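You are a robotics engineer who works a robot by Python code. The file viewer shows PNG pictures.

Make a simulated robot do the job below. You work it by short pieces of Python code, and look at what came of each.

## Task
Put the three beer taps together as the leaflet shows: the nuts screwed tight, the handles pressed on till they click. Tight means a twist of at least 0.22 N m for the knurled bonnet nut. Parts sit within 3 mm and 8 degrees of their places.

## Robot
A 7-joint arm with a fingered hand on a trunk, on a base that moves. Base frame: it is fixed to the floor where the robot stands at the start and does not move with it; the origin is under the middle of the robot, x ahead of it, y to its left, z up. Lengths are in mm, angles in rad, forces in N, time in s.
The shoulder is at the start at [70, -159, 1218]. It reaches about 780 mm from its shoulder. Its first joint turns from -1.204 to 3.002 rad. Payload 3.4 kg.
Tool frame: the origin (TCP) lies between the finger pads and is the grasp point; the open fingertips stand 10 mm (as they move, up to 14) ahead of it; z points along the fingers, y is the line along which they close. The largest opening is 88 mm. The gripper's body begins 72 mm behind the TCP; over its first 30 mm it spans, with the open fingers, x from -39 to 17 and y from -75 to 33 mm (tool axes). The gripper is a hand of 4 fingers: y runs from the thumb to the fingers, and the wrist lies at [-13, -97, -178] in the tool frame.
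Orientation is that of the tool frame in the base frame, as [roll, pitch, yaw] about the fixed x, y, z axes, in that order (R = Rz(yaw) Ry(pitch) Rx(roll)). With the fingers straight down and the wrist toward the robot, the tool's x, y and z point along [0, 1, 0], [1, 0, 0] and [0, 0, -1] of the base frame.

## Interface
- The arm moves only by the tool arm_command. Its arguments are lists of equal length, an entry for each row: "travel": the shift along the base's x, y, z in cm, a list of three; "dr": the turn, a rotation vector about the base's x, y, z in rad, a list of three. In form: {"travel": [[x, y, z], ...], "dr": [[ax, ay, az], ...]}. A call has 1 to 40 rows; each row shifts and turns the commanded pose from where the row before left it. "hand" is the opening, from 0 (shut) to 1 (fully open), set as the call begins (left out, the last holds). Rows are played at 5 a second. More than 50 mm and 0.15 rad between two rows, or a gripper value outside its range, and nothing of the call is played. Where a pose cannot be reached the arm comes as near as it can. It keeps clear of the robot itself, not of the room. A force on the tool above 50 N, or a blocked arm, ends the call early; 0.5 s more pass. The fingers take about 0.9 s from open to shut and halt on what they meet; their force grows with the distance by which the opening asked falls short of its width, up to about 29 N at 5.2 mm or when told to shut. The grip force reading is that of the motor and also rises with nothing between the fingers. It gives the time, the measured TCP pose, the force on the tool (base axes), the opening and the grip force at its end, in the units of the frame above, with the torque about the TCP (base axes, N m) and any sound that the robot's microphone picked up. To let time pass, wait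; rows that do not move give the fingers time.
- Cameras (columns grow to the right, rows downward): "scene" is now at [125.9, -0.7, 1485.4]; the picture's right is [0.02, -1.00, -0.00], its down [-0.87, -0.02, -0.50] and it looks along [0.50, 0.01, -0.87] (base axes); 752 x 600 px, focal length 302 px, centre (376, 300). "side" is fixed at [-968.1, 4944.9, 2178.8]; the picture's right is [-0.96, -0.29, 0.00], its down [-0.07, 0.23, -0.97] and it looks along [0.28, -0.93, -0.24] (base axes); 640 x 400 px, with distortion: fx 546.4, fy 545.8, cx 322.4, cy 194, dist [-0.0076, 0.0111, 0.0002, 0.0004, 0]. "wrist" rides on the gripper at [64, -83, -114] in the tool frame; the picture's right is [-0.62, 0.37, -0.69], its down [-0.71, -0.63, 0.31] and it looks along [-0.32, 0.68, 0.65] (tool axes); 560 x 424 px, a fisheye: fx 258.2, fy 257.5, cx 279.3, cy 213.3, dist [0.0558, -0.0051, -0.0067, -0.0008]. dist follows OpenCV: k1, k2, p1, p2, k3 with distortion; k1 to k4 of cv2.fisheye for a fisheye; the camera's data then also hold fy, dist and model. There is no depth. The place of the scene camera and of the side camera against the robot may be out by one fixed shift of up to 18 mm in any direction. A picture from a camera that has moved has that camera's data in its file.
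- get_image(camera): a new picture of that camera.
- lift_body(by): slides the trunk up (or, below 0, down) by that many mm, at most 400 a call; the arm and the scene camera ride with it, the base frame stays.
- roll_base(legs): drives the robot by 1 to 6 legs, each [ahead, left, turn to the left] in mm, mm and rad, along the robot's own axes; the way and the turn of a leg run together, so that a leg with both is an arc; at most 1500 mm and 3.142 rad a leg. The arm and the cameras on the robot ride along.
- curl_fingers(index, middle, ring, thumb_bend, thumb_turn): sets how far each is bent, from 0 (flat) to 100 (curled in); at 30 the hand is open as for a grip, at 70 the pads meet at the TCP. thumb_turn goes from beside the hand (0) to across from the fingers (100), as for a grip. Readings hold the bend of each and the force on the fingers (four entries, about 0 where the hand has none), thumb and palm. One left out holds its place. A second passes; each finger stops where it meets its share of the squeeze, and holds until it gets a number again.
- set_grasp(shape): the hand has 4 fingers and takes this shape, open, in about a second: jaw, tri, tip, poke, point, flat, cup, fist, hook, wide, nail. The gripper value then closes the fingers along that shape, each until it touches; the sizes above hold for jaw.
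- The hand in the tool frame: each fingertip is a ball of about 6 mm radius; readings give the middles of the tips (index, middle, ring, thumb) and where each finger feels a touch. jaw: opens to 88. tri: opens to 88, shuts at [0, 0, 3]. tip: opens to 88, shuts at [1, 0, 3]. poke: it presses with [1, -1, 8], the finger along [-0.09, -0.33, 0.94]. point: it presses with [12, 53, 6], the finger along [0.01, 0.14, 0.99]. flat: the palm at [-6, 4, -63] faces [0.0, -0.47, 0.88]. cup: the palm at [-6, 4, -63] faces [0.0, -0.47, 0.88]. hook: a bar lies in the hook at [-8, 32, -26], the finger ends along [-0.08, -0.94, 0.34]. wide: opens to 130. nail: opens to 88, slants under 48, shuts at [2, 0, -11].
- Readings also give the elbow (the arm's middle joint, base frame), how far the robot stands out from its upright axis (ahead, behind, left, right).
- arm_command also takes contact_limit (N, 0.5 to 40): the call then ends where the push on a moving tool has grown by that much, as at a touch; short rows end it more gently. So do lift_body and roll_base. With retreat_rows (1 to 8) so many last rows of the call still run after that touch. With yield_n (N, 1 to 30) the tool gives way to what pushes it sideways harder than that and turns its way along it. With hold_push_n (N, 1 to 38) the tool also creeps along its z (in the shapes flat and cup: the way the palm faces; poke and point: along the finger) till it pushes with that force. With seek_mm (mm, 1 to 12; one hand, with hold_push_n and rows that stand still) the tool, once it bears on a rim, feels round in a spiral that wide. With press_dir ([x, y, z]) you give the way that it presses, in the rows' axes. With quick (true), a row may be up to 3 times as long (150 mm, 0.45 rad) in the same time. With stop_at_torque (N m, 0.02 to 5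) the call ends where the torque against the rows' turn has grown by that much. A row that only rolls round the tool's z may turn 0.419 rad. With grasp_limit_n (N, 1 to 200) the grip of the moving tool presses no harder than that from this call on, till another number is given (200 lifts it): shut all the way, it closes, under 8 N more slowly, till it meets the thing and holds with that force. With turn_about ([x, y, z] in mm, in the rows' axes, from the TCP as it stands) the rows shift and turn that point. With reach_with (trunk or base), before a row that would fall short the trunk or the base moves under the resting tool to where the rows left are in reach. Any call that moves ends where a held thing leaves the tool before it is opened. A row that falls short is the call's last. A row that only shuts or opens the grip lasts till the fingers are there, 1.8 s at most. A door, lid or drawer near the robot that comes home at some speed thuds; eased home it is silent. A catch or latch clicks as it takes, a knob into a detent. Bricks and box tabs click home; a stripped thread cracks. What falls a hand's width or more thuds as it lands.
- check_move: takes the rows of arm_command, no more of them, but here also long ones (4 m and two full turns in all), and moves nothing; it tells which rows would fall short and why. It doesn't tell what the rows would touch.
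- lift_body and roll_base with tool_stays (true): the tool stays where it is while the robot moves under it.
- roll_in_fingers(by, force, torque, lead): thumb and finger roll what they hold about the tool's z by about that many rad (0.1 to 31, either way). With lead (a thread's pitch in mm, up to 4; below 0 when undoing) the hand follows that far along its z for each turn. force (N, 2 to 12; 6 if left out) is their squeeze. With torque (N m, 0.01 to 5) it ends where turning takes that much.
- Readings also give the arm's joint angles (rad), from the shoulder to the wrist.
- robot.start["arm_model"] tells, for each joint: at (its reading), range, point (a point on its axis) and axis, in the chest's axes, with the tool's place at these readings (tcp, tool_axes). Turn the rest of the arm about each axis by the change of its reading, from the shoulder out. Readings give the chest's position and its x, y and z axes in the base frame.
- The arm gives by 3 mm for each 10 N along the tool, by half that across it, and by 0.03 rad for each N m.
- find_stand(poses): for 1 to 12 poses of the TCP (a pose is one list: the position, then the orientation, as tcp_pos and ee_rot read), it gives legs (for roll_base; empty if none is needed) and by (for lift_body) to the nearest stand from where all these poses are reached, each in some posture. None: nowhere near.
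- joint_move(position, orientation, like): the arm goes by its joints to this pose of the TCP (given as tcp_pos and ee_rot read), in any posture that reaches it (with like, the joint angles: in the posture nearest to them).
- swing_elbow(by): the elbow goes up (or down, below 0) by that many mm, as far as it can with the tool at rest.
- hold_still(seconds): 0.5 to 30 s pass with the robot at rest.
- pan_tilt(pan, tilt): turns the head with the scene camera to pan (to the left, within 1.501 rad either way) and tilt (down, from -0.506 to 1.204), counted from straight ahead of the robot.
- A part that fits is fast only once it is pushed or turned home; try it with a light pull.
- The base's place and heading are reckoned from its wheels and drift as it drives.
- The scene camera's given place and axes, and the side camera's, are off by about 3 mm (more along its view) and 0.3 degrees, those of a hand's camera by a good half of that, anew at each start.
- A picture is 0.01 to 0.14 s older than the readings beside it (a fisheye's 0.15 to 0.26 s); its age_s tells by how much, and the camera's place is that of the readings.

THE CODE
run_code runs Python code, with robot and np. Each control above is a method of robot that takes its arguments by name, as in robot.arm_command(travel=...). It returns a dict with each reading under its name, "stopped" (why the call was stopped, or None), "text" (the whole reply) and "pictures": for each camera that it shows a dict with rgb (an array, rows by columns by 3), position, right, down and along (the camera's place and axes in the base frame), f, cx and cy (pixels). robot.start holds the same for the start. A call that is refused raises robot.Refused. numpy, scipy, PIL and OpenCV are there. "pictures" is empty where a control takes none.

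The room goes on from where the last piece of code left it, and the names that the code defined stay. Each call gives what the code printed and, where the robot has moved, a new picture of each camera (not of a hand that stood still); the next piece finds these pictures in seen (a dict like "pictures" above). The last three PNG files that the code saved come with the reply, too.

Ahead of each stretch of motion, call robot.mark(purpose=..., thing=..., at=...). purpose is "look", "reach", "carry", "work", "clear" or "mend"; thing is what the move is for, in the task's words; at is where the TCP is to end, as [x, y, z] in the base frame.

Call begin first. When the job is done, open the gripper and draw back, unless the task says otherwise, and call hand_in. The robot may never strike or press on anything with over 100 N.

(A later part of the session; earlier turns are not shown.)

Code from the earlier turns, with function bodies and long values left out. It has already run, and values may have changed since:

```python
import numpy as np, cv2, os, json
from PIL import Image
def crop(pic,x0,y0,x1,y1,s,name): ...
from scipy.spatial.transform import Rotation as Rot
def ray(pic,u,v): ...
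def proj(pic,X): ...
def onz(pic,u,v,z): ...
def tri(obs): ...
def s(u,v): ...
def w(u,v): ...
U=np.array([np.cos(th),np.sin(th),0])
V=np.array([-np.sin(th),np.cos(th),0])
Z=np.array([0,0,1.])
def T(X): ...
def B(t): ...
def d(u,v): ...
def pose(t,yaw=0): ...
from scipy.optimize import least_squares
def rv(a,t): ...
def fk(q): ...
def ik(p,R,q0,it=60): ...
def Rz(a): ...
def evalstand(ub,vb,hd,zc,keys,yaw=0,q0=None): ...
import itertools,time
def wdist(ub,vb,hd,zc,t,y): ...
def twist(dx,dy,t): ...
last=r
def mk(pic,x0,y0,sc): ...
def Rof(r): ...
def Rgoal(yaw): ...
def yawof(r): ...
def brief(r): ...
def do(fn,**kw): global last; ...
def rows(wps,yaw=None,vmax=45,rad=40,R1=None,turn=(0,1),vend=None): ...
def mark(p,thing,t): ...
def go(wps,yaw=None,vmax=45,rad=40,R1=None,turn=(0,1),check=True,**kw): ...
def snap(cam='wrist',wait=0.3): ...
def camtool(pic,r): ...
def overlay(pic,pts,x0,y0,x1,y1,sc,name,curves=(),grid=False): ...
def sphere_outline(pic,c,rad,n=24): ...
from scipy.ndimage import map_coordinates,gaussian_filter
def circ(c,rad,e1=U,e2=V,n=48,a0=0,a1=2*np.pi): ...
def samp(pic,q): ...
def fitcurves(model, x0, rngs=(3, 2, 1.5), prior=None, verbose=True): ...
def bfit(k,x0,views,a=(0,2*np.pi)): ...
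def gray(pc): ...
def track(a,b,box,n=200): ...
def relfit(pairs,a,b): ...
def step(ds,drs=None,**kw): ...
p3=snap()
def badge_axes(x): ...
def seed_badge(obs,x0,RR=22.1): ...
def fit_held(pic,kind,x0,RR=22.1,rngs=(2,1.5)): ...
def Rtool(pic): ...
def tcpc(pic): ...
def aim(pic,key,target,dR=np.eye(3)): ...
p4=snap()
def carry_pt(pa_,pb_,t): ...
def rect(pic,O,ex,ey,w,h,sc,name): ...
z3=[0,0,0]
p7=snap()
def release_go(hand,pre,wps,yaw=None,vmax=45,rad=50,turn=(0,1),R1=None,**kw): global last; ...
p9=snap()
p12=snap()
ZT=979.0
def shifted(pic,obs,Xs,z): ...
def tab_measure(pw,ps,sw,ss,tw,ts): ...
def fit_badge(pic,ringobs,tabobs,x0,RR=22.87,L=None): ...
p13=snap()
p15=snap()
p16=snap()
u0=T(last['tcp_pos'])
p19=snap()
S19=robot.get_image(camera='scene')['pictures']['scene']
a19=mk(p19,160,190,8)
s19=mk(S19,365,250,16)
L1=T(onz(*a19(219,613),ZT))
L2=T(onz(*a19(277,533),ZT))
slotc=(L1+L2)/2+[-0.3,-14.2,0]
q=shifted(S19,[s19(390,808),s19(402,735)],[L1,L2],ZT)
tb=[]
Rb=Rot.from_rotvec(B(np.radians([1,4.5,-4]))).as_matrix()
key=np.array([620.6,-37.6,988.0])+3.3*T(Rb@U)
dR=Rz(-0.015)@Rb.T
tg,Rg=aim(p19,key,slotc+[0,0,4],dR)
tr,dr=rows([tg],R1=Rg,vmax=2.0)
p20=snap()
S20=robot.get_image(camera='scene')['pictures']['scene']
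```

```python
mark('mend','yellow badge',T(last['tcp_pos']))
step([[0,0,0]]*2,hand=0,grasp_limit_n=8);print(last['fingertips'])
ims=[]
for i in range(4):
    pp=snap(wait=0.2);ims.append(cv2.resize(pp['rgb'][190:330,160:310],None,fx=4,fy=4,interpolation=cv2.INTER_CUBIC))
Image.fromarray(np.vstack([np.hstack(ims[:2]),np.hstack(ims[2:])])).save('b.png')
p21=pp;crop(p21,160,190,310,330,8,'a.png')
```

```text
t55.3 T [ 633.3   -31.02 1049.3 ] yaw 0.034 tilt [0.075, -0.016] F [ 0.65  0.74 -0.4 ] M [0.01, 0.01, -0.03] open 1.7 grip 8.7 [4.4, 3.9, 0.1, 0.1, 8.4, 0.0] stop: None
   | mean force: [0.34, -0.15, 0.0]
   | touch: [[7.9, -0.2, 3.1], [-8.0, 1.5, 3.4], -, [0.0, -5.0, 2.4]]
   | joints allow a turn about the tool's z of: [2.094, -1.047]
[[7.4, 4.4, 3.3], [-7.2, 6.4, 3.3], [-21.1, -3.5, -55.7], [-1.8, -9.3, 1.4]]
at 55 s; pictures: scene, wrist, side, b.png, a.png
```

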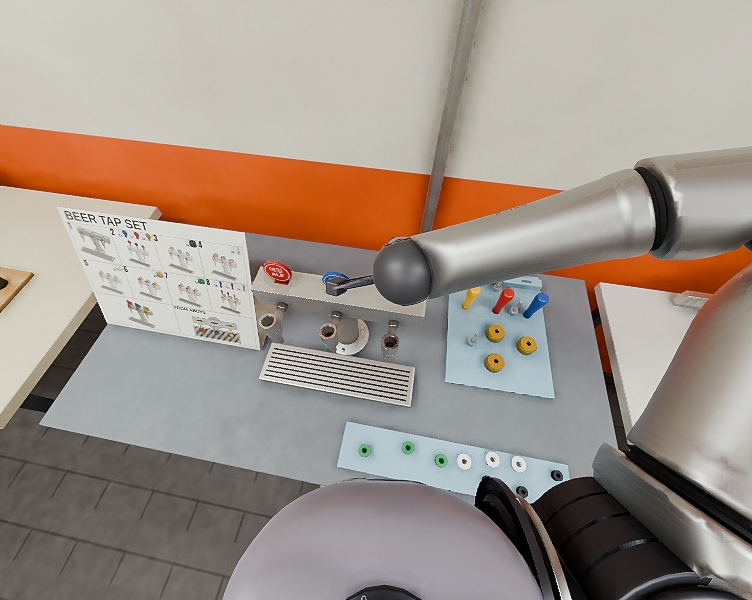

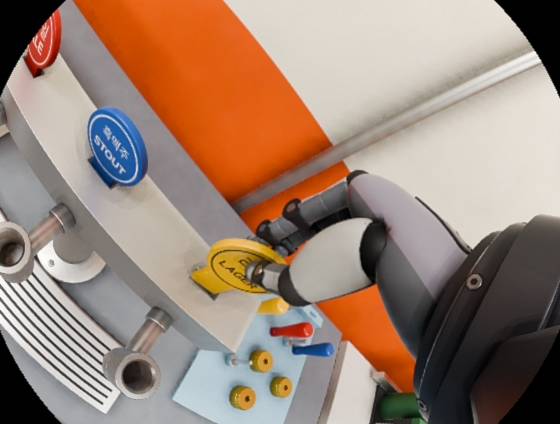

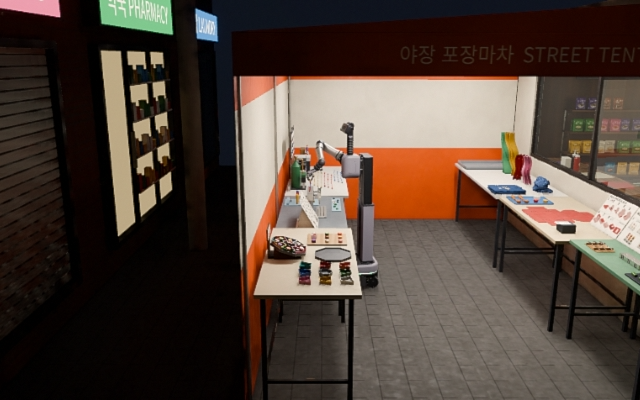

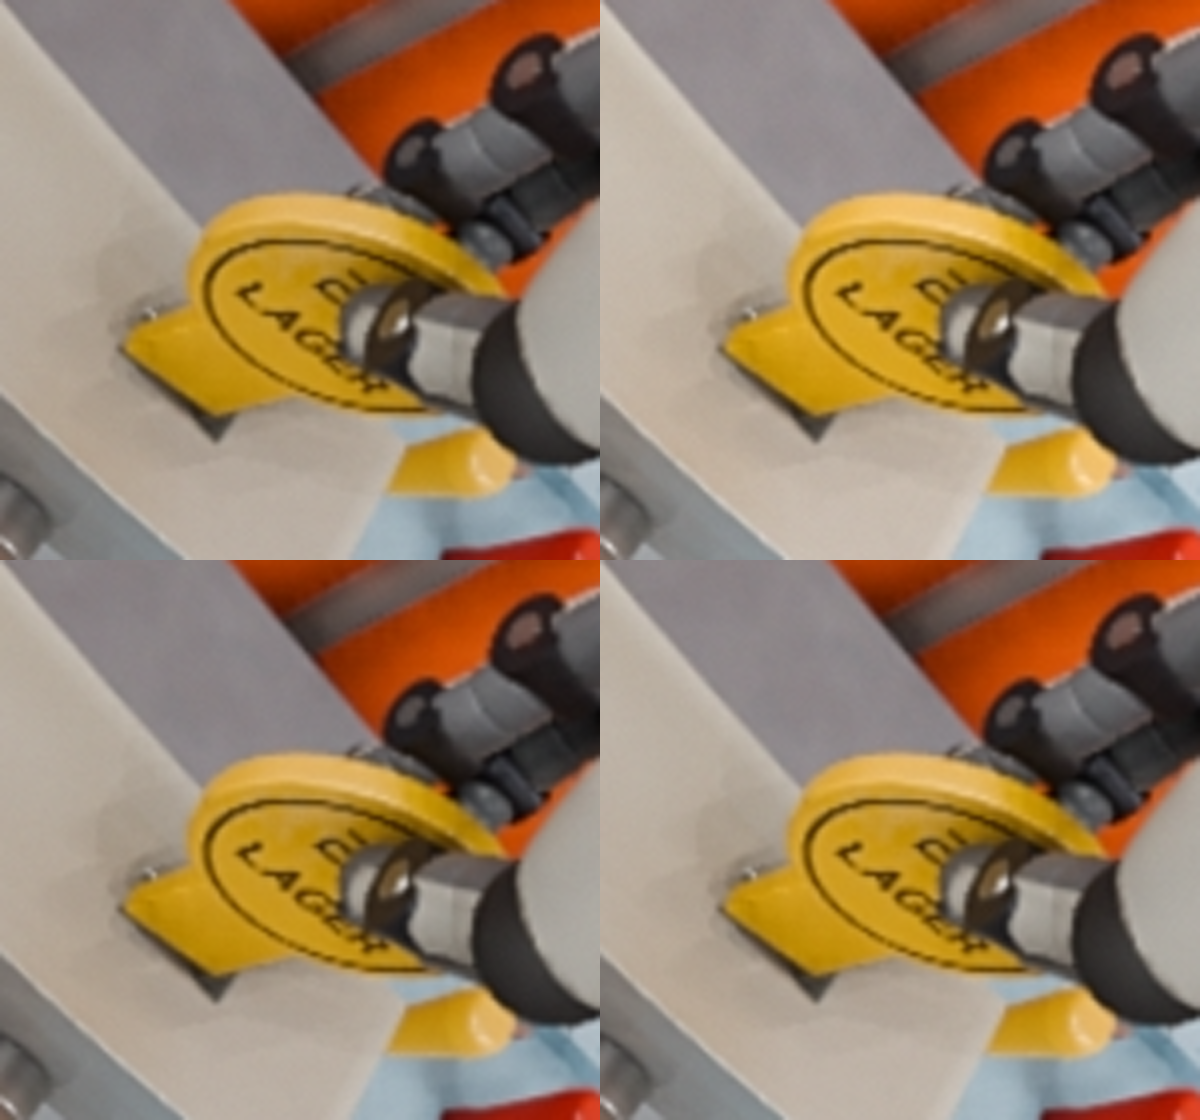

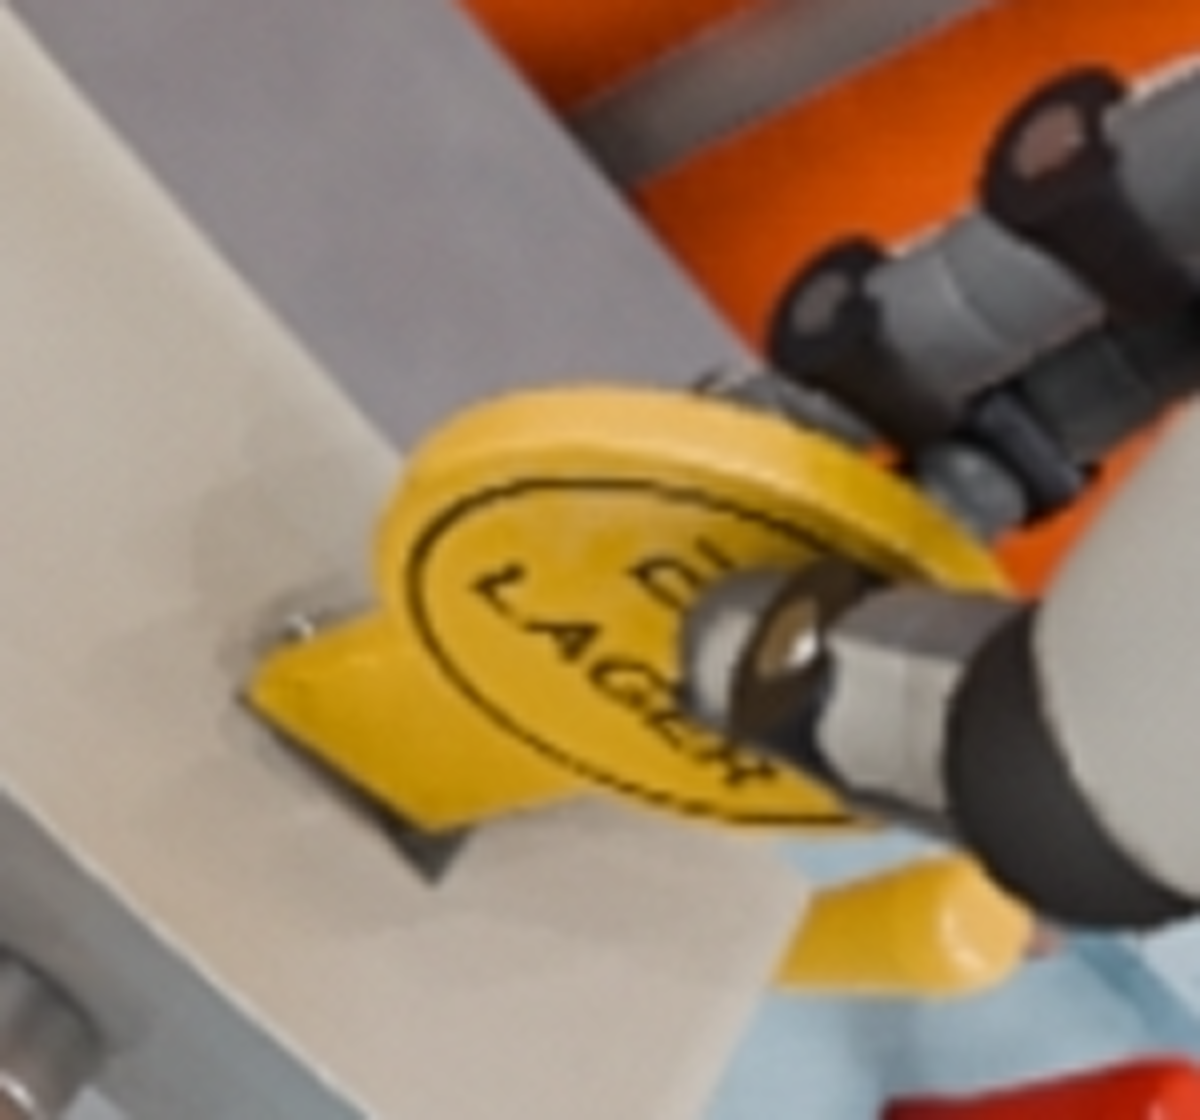

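```python
a21=mk(p21,160,190,8)
sl=[T(onz(*a21(*q),ZT)) for q in [(234,697),(295,613),(490,812),(433,888)]];slotc=np.mean(sl,0);print(sl,slotc)
xy_=fit_badge(p21,[a21(*q) for q in [(413,580),(455,512),(580,482),(700,500),(820,548),(440,655),(520,735),(640,797),(780,820)]],[a21(245,695),a21(428,836)],tcpc(p21)+[-4,1,-15],L=46);print(tcpc(p21))
for z in (981,983,985): print([T(onz(*a21(*q),z)) for q in [(245,695),(428,836)]])
```

```text
[array([624.7 , -19.72, 979.  ]), array([635.92, -19.56, 979.  ]), array([635.15, -48.68, 979.  ]), array([624.38, -47.78, 979.  ])] [630.04 -33.94 979.  ]
c rel [ -1.92  -3.76 -21.22] rot deg [3.27 5.07 8.16] L,hw [46.27 12.21] tab [626.38 -31.77 980.92] res 0.43
[ 632.56  -30.35 1048.15]
[array([624.68, -19.87, 981.  ]), array([627.25, -43.45, 981.  ])]
[array([623.69, -19.27, 983.  ]), array([626.23, -42.57, 983.  ])]
[array([622.69, -18.67, 985.  ]), array([625.21, -41.7 , 985.  ])]
at 55 s; pictures: none, as the robot has not moved
```

```python
mark('carry','yellow badge',(632,-34,1026))
Rb=Rot.from_rotvec(B(np.radians([2,2.5,6.5]))).as_matrix()
key=np.array([625.6,-31.3,982.0])+3.3*T(Rb@U)
dR=Rz(-0.015)@Rb.T
tg,Rg=aim(p21,key,slotc+[0,0,3],dR);print(tg)
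d_=tg-T(last['tcp_pos']);w_=Rot.from_matrix(dR).as_rotvec()
r=step([d_/3]*3+[[0,0,-1.5]]+[[0,0,-3.5]]*8,drs=[(w_/3).tolist()]*3+[z3]*9,contact_limit=5)
p22=snap();crop(p22,160,190,310,330,8,'a.png')
```

```text
[ 631.79  -31.99 1049.48]
t58.3 T [ 631.89  -31.21 1026.8 ] yaw -0.086 tilt [0.118, -0.064] F [-0.22 -0.04  1.5 ] M [0.01, 0.03, 0.0] open 1.6 grip 7.8 [4.6, 3.4, 0.1, 0.0, 8.4, 0.0] stop: stopped in row 12: the force on the tool changed by as much as was asked; the commanded pose now lies on the row's line, as far along as the tool got
   | touch: [[7.1, 1.3, 3.0], [-8.4, 1.5, 3.2], -, [-0.5, -5.2, 3.2]]
   | joints allow a turn about the tool's z of: [1.222, -1.222]
   | stopped in row 12: the force on the tool changed by as much as was asked; the commanded pose now lies on the row's line, as far along as the tool got
at 58 s; pictures: scene, wrist, side, a.png
```

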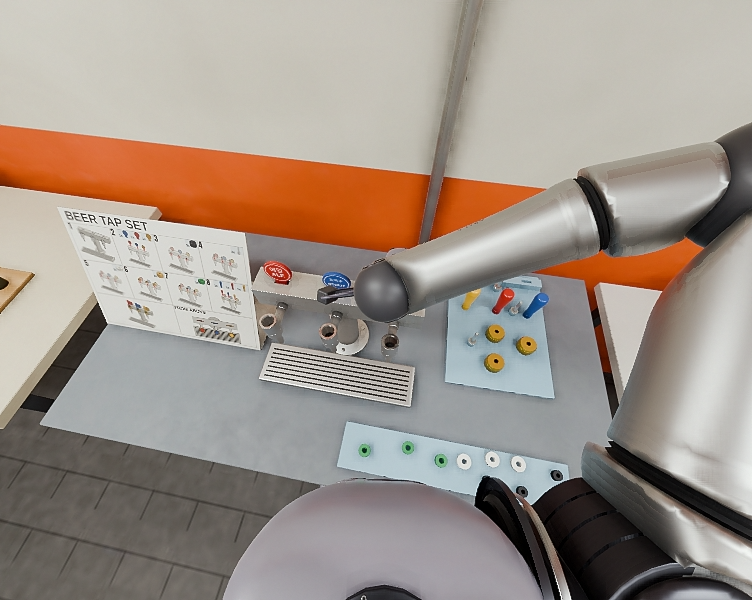

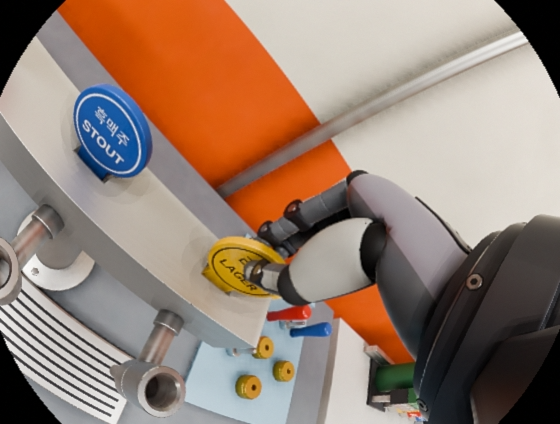

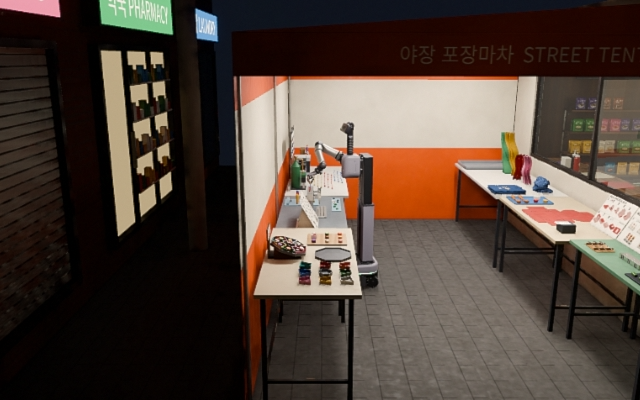

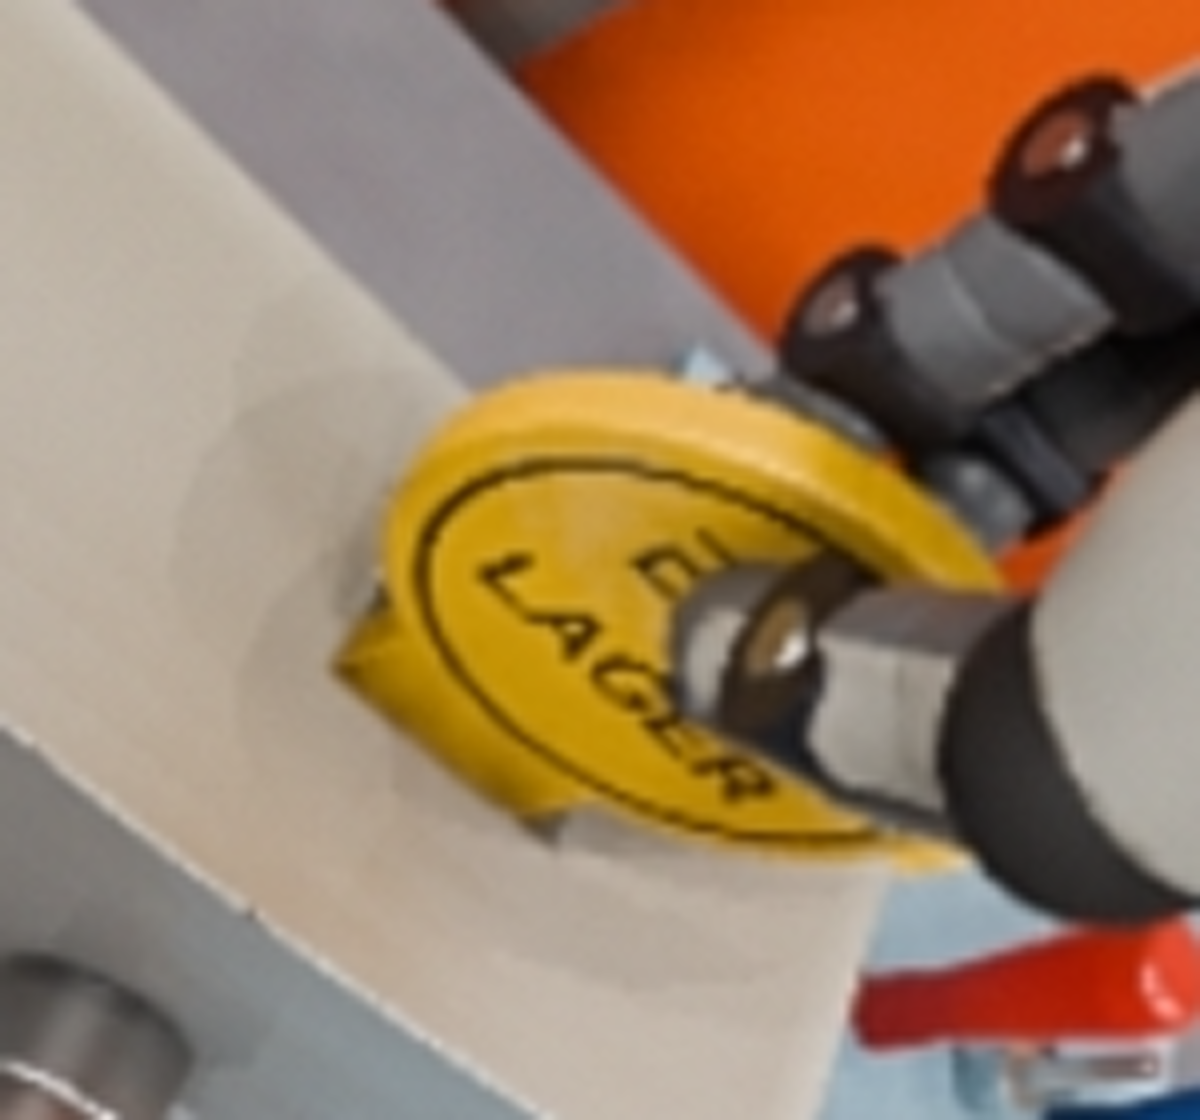

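```python
mark('clear','yellow badge',(628,-32,1075))
u0=T(last['tcp_pos'])
release_go(0.25,[[0,0,0.5],[0,0,0]],[u0+[-1,0,25],u0+[-4,0,52]],yaw=0,vmax=22,count=0,turn=(0.4,1))
p23=snap();crop(p23,0,0,330,424,3.3,'a.png');print(last['joint angles'])
```

```text
t60.9 T [ 628.86  -30.49 1080.  ] yaw -0.000 tilt [-0.002, 0.002] F [ 0.41 -0.02  0.4 ] M [0.03, 0.04, -0.03] open 21.3 grip 0.0 [0.0, 0.0, 0.0, 0.0, 0.0, 0.0] stop: None
   | joints allow a turn about the tool's z of: [2.269, -4.363]
[2.229, 0.599, 1.098, 2.283, -1.861, -1.3, 1.85]
at 61 s; pictures: scene, wrist, side, a.png
```

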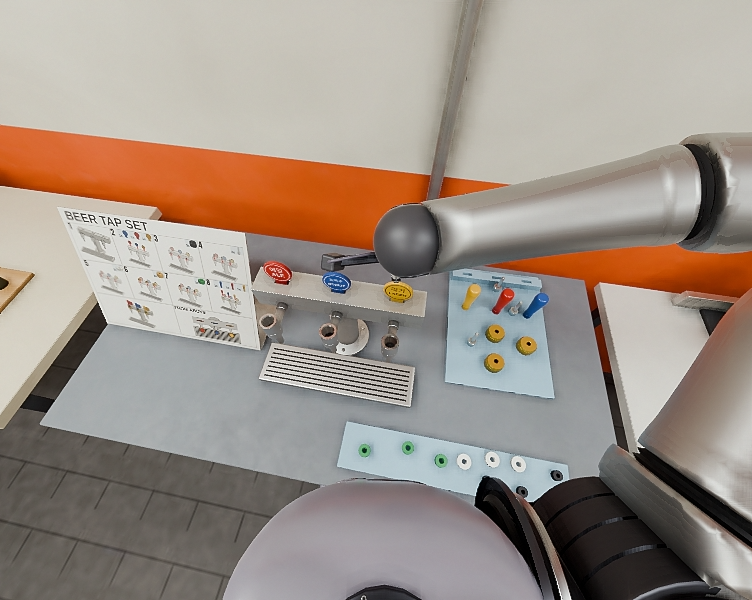

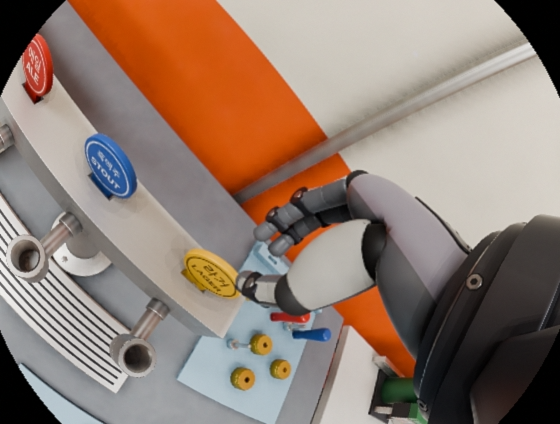

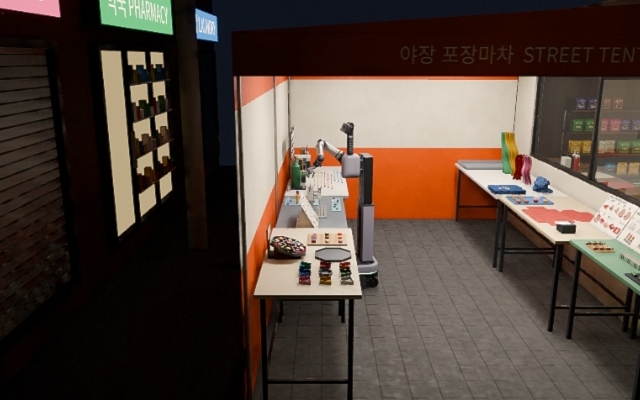

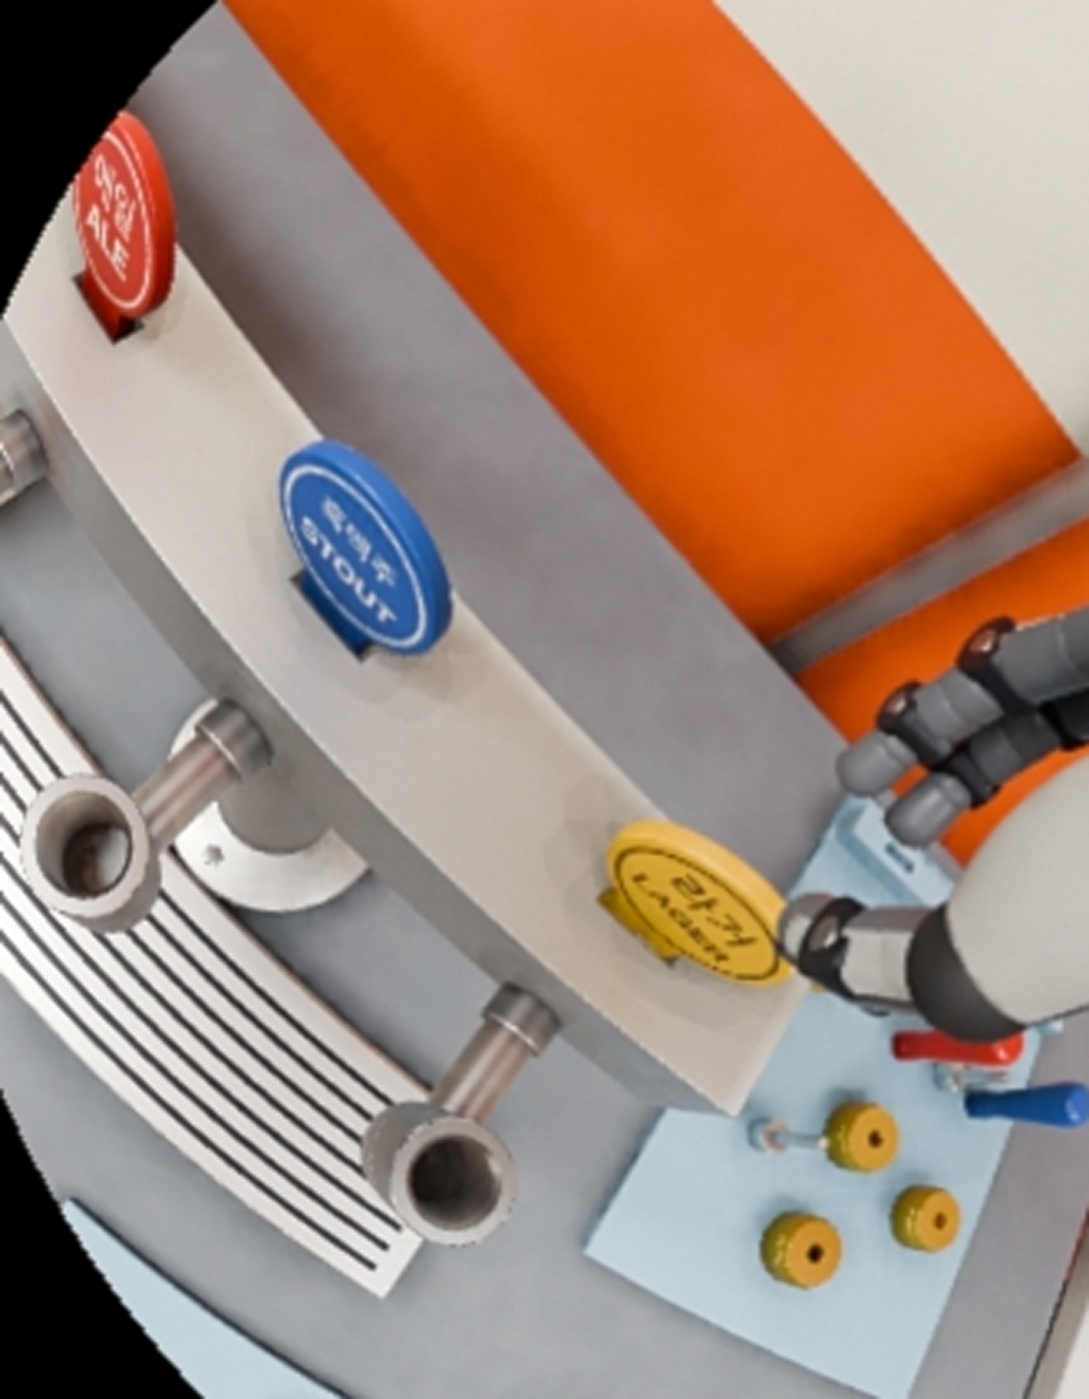

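```python
HANDPOLY=np.array([[245,215],[345,165],[400,170],[470,235],[560,205],[560,424],[410,424],[410,340],[375,295],[300,325],[225,315],[205,270],[205,225]],np.int32)
def vis(pic,C,hand=True,extra=None):
    q=np.atleast_2d(proj(pic,C));ok=(np.hypot(q[:,0]-279,q[:,1]-213)<283)&(q[:,0]>4)&(q[:,0]<555)&(q[:,1]>4)&(q[:,1]<419)
    if hand: ok&=np.array([cv2.pointPolygonTest(HANDPOLY,(float(a),float(b)),False)<0 for a,b in q])
    return ok
def moved(pic,x):
    q=dict(pic);q['position']=pic['position']+B(x[:3])
    if len(x)>3:
        Rr=Rot.from_rotvec(x[3:6]).as_matrix()
        for k in('right','down','along'):q[k]=Rr@pic[k]
    return q
def prep(pic):
    if 'f32' not in pic: pic['f32']=[gaussian_filter(pic['rgb'][...,k].astype(float),0.5) for k in range(3)]
def line(a,b,n=40): return np.linspace(a,b,n)
def tower_curves(g):
    # g: u,v,z of tap2 top, yaw, spacing, Ro, Ri, bar dz, bar front du, bar back du, bar half length
    O=B(g[:3]);eu=Rz(g[3])@U;ev=Rz(g[3])@V;cs=[]
    for i in (1,0,-1):
        c=O+i*g[4]*ev
        cs.append((circ(c,g[6],eu,ev,40),'out'));cs.append((circ(c,g[5],eu,ev,40),'edge'))
    t=O+g[7]*Z
    cs.append((line(t+g[8]*eu-(g[10]-4)*ev,t+g[8]*eu+(g[10]-4)*ev,60),'edge'))
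    cs.append((line(t+g[9]*eu-(g[10]-4)*ev,t+g[9]*eu+(g[10]-4)*ev,60),'edge'))
    for sg in(1,-1): cs.append((line(t+(g[8]+3)*eu+sg*g[10]*ev,t+(g[9]-3)*eu+sg*g[10]*ev,16),'edge'))
    return cs
def targets(pic,C,kind,rg):
    q=proj(pic,C);tn=np.gradient(q,axis=0);tn/=np.linalg.norm(tn,axis=1)[:,None]+1e-9;nm=np.stack([tn[:,1],-tn[:,0]],1)
    if np.mean(np.sum(nm*(q-q.mean(0)),1))<0: nm=-nm
    ss=np.arange(-rg-.5,rg+.51,.1);pr=samp(pic,q[:,None]+ss[None,:,None]*nm[:,None])
    g=(pr[:,10:]-pr[:,:-10]);sm=ss[5:-5]
    if kind=='edge': sc_=np.linalg.norm(g,axis=2)*1.7
    elif kind=='in': sc_=-g.sum(2)
    elif kind=='out': sc_=g.sum(2)
    elif kind=='bright': sc_=pr[:,5:-5].sum(2);sc_=sc_-sc_.min(1)[:,None]
    elif kind=='dark': sc_=-pr[:,5:-5].sum(2);sc_=sc_-sc_.min(1)[:,None]
    else: sc_=kind(pr,g)
    j=sc_.argmax(1);mx=sc_.max(1);wt=np.sqrt(np.clip(mx/60,0,1))*((j>0)&(j<len(sm)-1))
    return q+sm[j][:,None]*nm,nm,wt
# speed: prefiltered splines
from scipy.ndimage import spline_filter
def samp(pic,q):
    if 'spl' not in pic: pic['spl']=[spline_filter(gaussian_filter(pic['rgb'][...,k].astype(float),0.5)) for k in range(3)]
    return np.stack([map_coordinates(ch,[q[...,1],q[...,0]],order=3,mode='nearest',prefilter=False) for ch in pic['spl']],-1)
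def prep(pic): samp(pic,np.zeros((1,2)))
g0=np.array([546.5,80.8,973,-0.014,114.5,16,11.8,6,59,114,170.])
views=[p3,p4,p7,p9,p12,p13,p15,p16,p19,p22,p23]
for v in views:prep(v)
ims=[]
for v in (p3,p7,p15,p23):
    overlay(v,[],0,100,340,424,2,'t.png',[c for c,k in tower_curves(g0)]);ims.append(np.array(Image.open('t.png')))
os.remove('t.png')
Image.fromarray(np.vstack([np.hstack(ims[:2]),np.hstack(ims[2:])])).save('a.png')
```

```text
at 61 s; pictures: a.png
```

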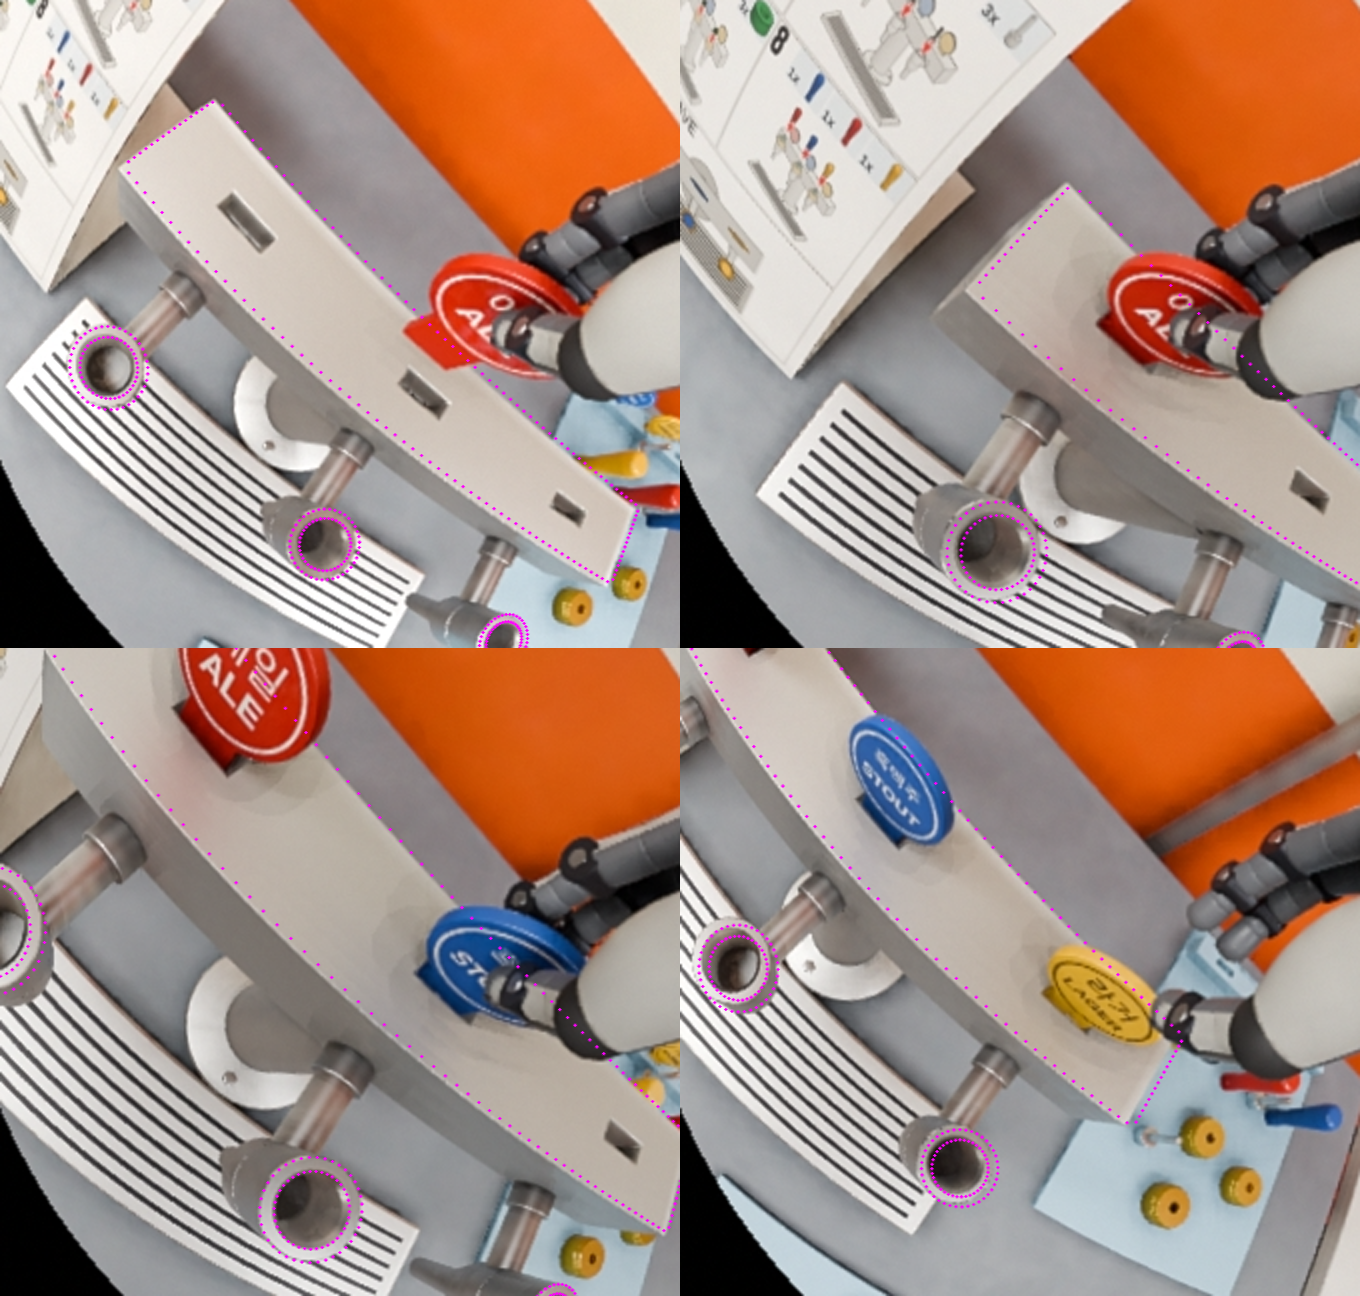

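```python
def notbadge(pic,q):
    c=samp(pic,q);return (c.max(-1)-c.min(-1))<45
def bundle(views,curvefn,g0,rngs=(4,3,2,1.5),sp=1.3,sr=0.002,gfix=False,x0=None,rim_only=False,gprior=None):
    n=len(views);g=np.array(g0,float);xs=np.zeros((n,6)) if x0 is None else np.array(x0,float)
    for rg in rngs:
        data=[]
        for v,x in zip(views,xs):
            m=moved(v,x);cs=curvefn(g);Tg=[];N=[];W=[]
            for C,k in cs:
                ok=vis(m,C);t,nm,wt=targets(m,C,k,rg) if ok.any() else (np.zeros((len(C),2)),np.zeros((len(C),2)),np.zeros(len(C)))
                if ok.any(): ok&=notbadge(m,t+2*nm)&notbadge(m,t-2*nm)
                Tg.append(t);N.append(nm);W.append(wt*ok)
            data.append((np.vstack(Tg),np.vstack(N),np.concatenate(W)))
        def res(z):
            gg=g if gfix else z[6*n:];C=np.vstack([c for c,k in curvefn(gg)]);o=[]
            for i,(v,(t,nm,wt)) in enumerate(zip(views,data)):
                x=z[6*i:6*i+6];ok=wt>0
                r_=np.sum((proj(moved(v,x),C[ok]).reshape(-1,2)-t[ok])*nm[ok],1)*wt[ok]
                o.append(np.sign(r_)*np.sqrt(np.log1p((r_/.4)**2))*.6);o.append(x[:3]/sp);o.append(x[3:]/sr)
            if gprior is not None:o.append(gprior(gg))
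            return np.concatenate(o)
        z0=xs.ravel() if gfix else np.r_[xs.ravel(),g]
        s_=least_squares(res,z0,x_scale='jac',max_nfev=15);xs=s_.x[:6*n].reshape(n,6)
        if not gfix:g=s_.x[6*n:]
    return g,xs,np.median(np.abs(s_.fun))
t0=time.time();G,xs,md=bundle(views,tower_curves,g0,sr=0.003);print(time.time()-t0,md)
np.set_printoptions(precision=3);print(G);np.set_printoptions(precision=2)
for v,x in zip(views,xs):print(v['id'],tcpc(v),x[:3],T(x[3:])*1000)
ims=[]
for v,x in zip(views,xs):
    if v['id'] in (p3['id'],p7['id'],p15['id'],p23['id']):
        overlay(moved(v,x),[],0,200,230,424,3,'t.png',[c for c,k in tower_curves(G)]);ims.append(np.array(Image.open('t.png')))
os.remove('t.png')
Image.fromarray(np.vstack([np.hstack(ims[:2]),np.hstack(ims[2:])])).save('a.png')
```

```text
20.117408752441406 0.16332626125621016
[546.508  81.746 974.218  -0.015 114.93   15.828  11.909   4.54   56.957 113.219 170.043]
3 [ 627.57  110.34 1088.54] [0.55 0.23 0.78] [-2.38  0.02  1.43]
4 [ 636.53  192.6  1041.95] [-0.1  -0.64  1.91] [-5.11 -0.07  1.26]
7 [ 632.97  195.5  1020.86] [ 0.47 -1.4  -0.11] [ 1.86 -0.68  0.08]
9 [ 634.21  194.29 1062.47] [-0.09  0.96 -1.59] [-0.11  0.03 -2.25]
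12 [ 635.11   79.05 1049.42] [-0.24  0.8   0.85] [-4.19 -0.08  1.98]
13 [ 629.02   83.33 1042.57] [0.41 0.25 1.25] [2.68 1.07 4.09]
16 [ 632.93   79.69 1017.57] [ 0.    0.51 -0.13] [-2.34  0.4  -0.5 ]
17 [ 631.29   80.9  1061.94] [-0.21  0.55 -2.89] [-5.37 -2.98 -0.36]
20 [ 630.12  -36.5  1052.  ] [-0.56  0.42  1.84] [-2.64  1.22 -0.23]
26 [ 631.61  -30.67 1027.9 ] [-0.26 -0.14 -0.79] [-2.03 -0.08 -1.46]
27 [ 627.83  -29.18 1079.63] [ 0.02 -1.53 -1.13] [-5.07  0.1  -3.31]
at 61 s; pictures: a.png
```

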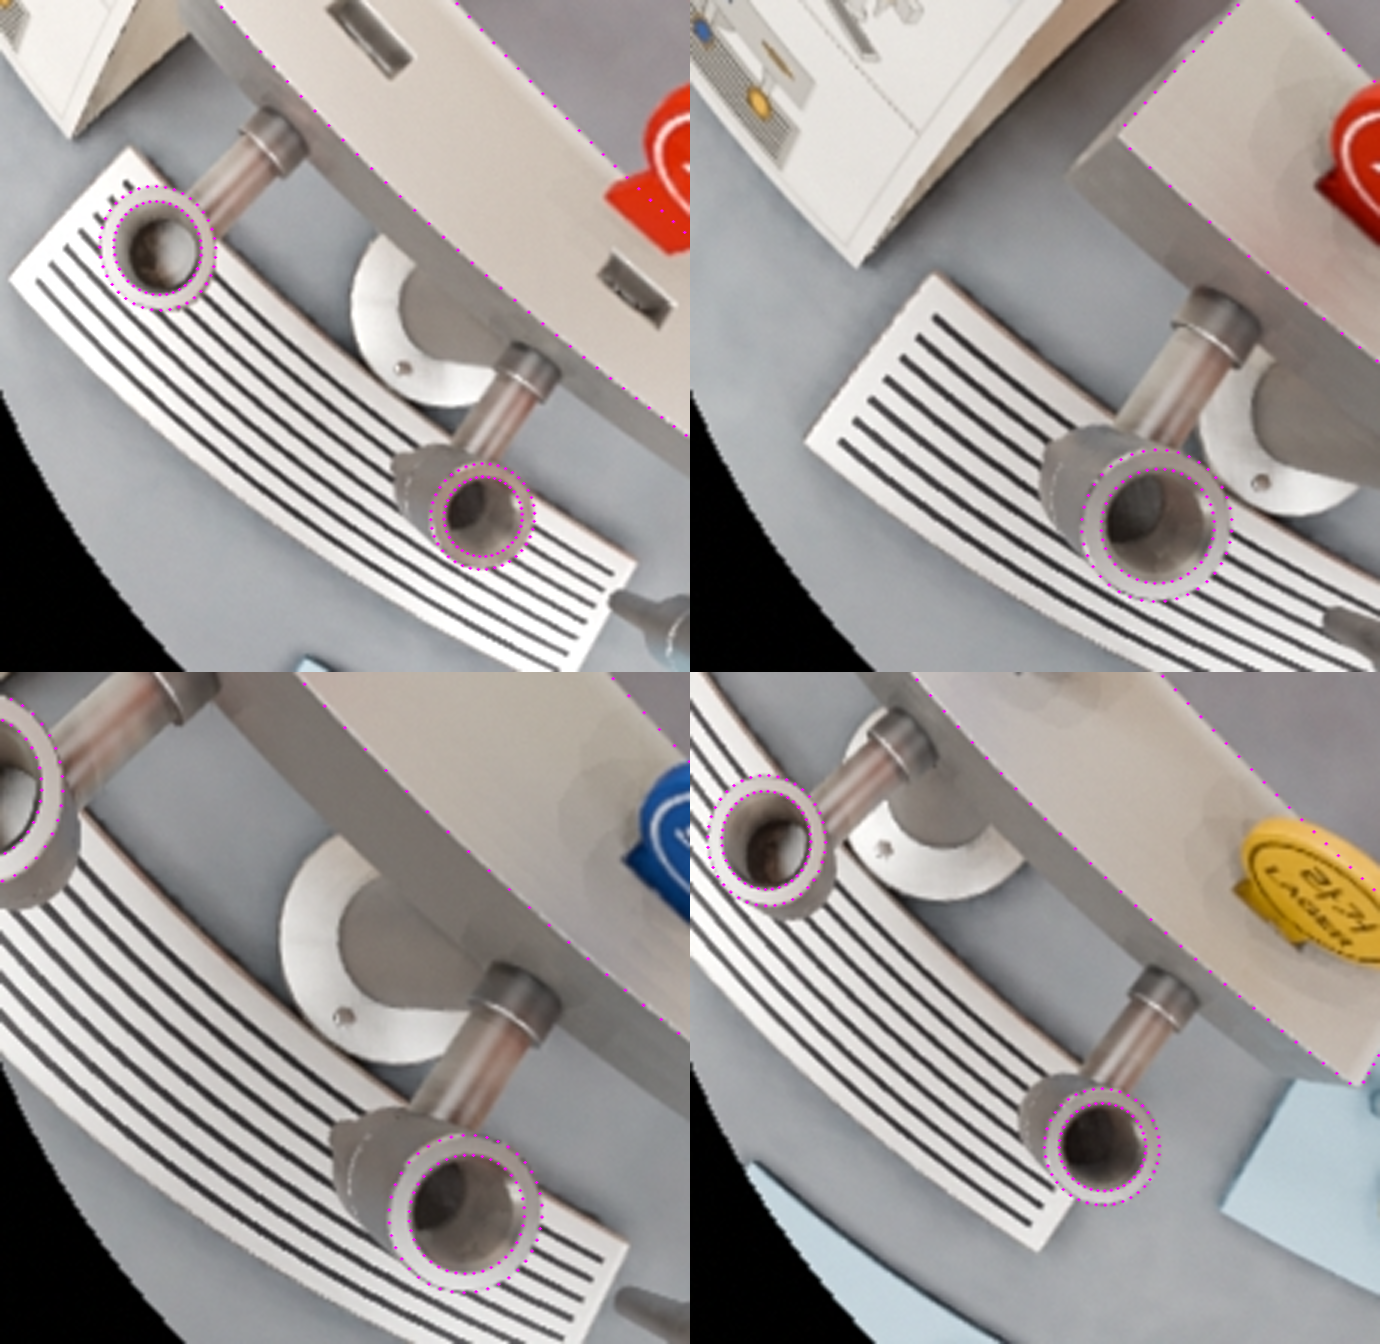

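```python
MV={v['id']:moved(v,x) for v,x in zip(views,xs)}
def tapc(i,g=None):
    g=G if g is None else g
    return g[:3]+(2-i)*g[4]*np.array([-np.sin(g[3]),np.cos(g[3]),0])
def badge_check(vs,i,kind,RR=None,G_=None):
    G_=G if G_ is None else G_
    c0=tapc(i,G_)+T(Rz(G_[3])@U)*85+[0,0,0]
    def model(x):
        c,eu,ev,ez=badge_axes(np.r_[x[:3],0,x[3],x[4]]);o=[]
        for v in vs:
            C=circ(c,x[5],ev,ez,n=60);o.append((v,C,kind))
        return o
    best=None
    for dz in (36,39,42):
      for du in (-4,-2):
        x=fitcurves(model,np.r_[c0+[du,0,dz],0,G_[3],22.6],rngs=(2.5,2,1.5,1),verbose=False,prior=lambda x:np.array([(x[5]-(RR or 22.6))*(5 if RR else .1)]))
        sc_=np.mean([samp(v,proj(v,C)).sum(-1).mean() for v,C,k in model(x)])*(1 if kind=='bright' else -1)
        if best is None or sc_>best[0]:best=(sc_,x)
    x=best[1];print('badge',i,'face centre rel slot axis/tap top',x[:3]-c0,'lean,yaw deg',x[3]*57.3,(x[4]-G_[3])*57.3,'R',x[5]);return x
xr=badge_check([MV[v['id']] for v in (p12,p13,p15,p16,p9)],1,'bright')
xb=badge_check([MV[v['id']] for v in (p16,p19,p22,p23)],2,'bright')
xy=badge_check([MV[v['id']] for v in (p23,)],3,'dark',RR=xb[5])
ims=[]
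for v,i in ((p3,1),(p7,1),(p19,2),(p19,3)):
    m=MV[v['id']];q=proj(m,B(tapc(i))).astype(int);x0=max(q[0]-35,0)
    overlay(m,[],x0,q[1]-35,x0+70,q[1]+35,9,'t.png',[circ(B(tapc(i)-[0,0,32]),10.5,n=30)]);im=np.array(Image.open('t.png'));ims.append(cv2.copyMakeBorder(im,0,630-im.shape[0],0,630-im.shape[1],0))
os.remove('t.png');Image.fromarray(np.vstack([np.hstack(ims[:2]),np.hstack(ims[2:])])).save('a.png')
```

```text
badge 1 face centre rel slot axis/tap top [-0.41  0.61 35.85] lean,yaw deg 3.4893394053019753 0.012715151246367185 R 22.972327536206866
badge 2 face centre rel slot axis/tap top [-2.95  0.43 35.99] lean,yaw deg 0.162157594121577 0.877842869376997 R 22.949821470430848
badge 3 face centre rel slot axis/tap top [-3.01  0.1  35.64] lean,yaw deg 0.3790298117543253 -1.6547128760426277 R 22.949821464077033
at 61 s; pictures: a.png
```

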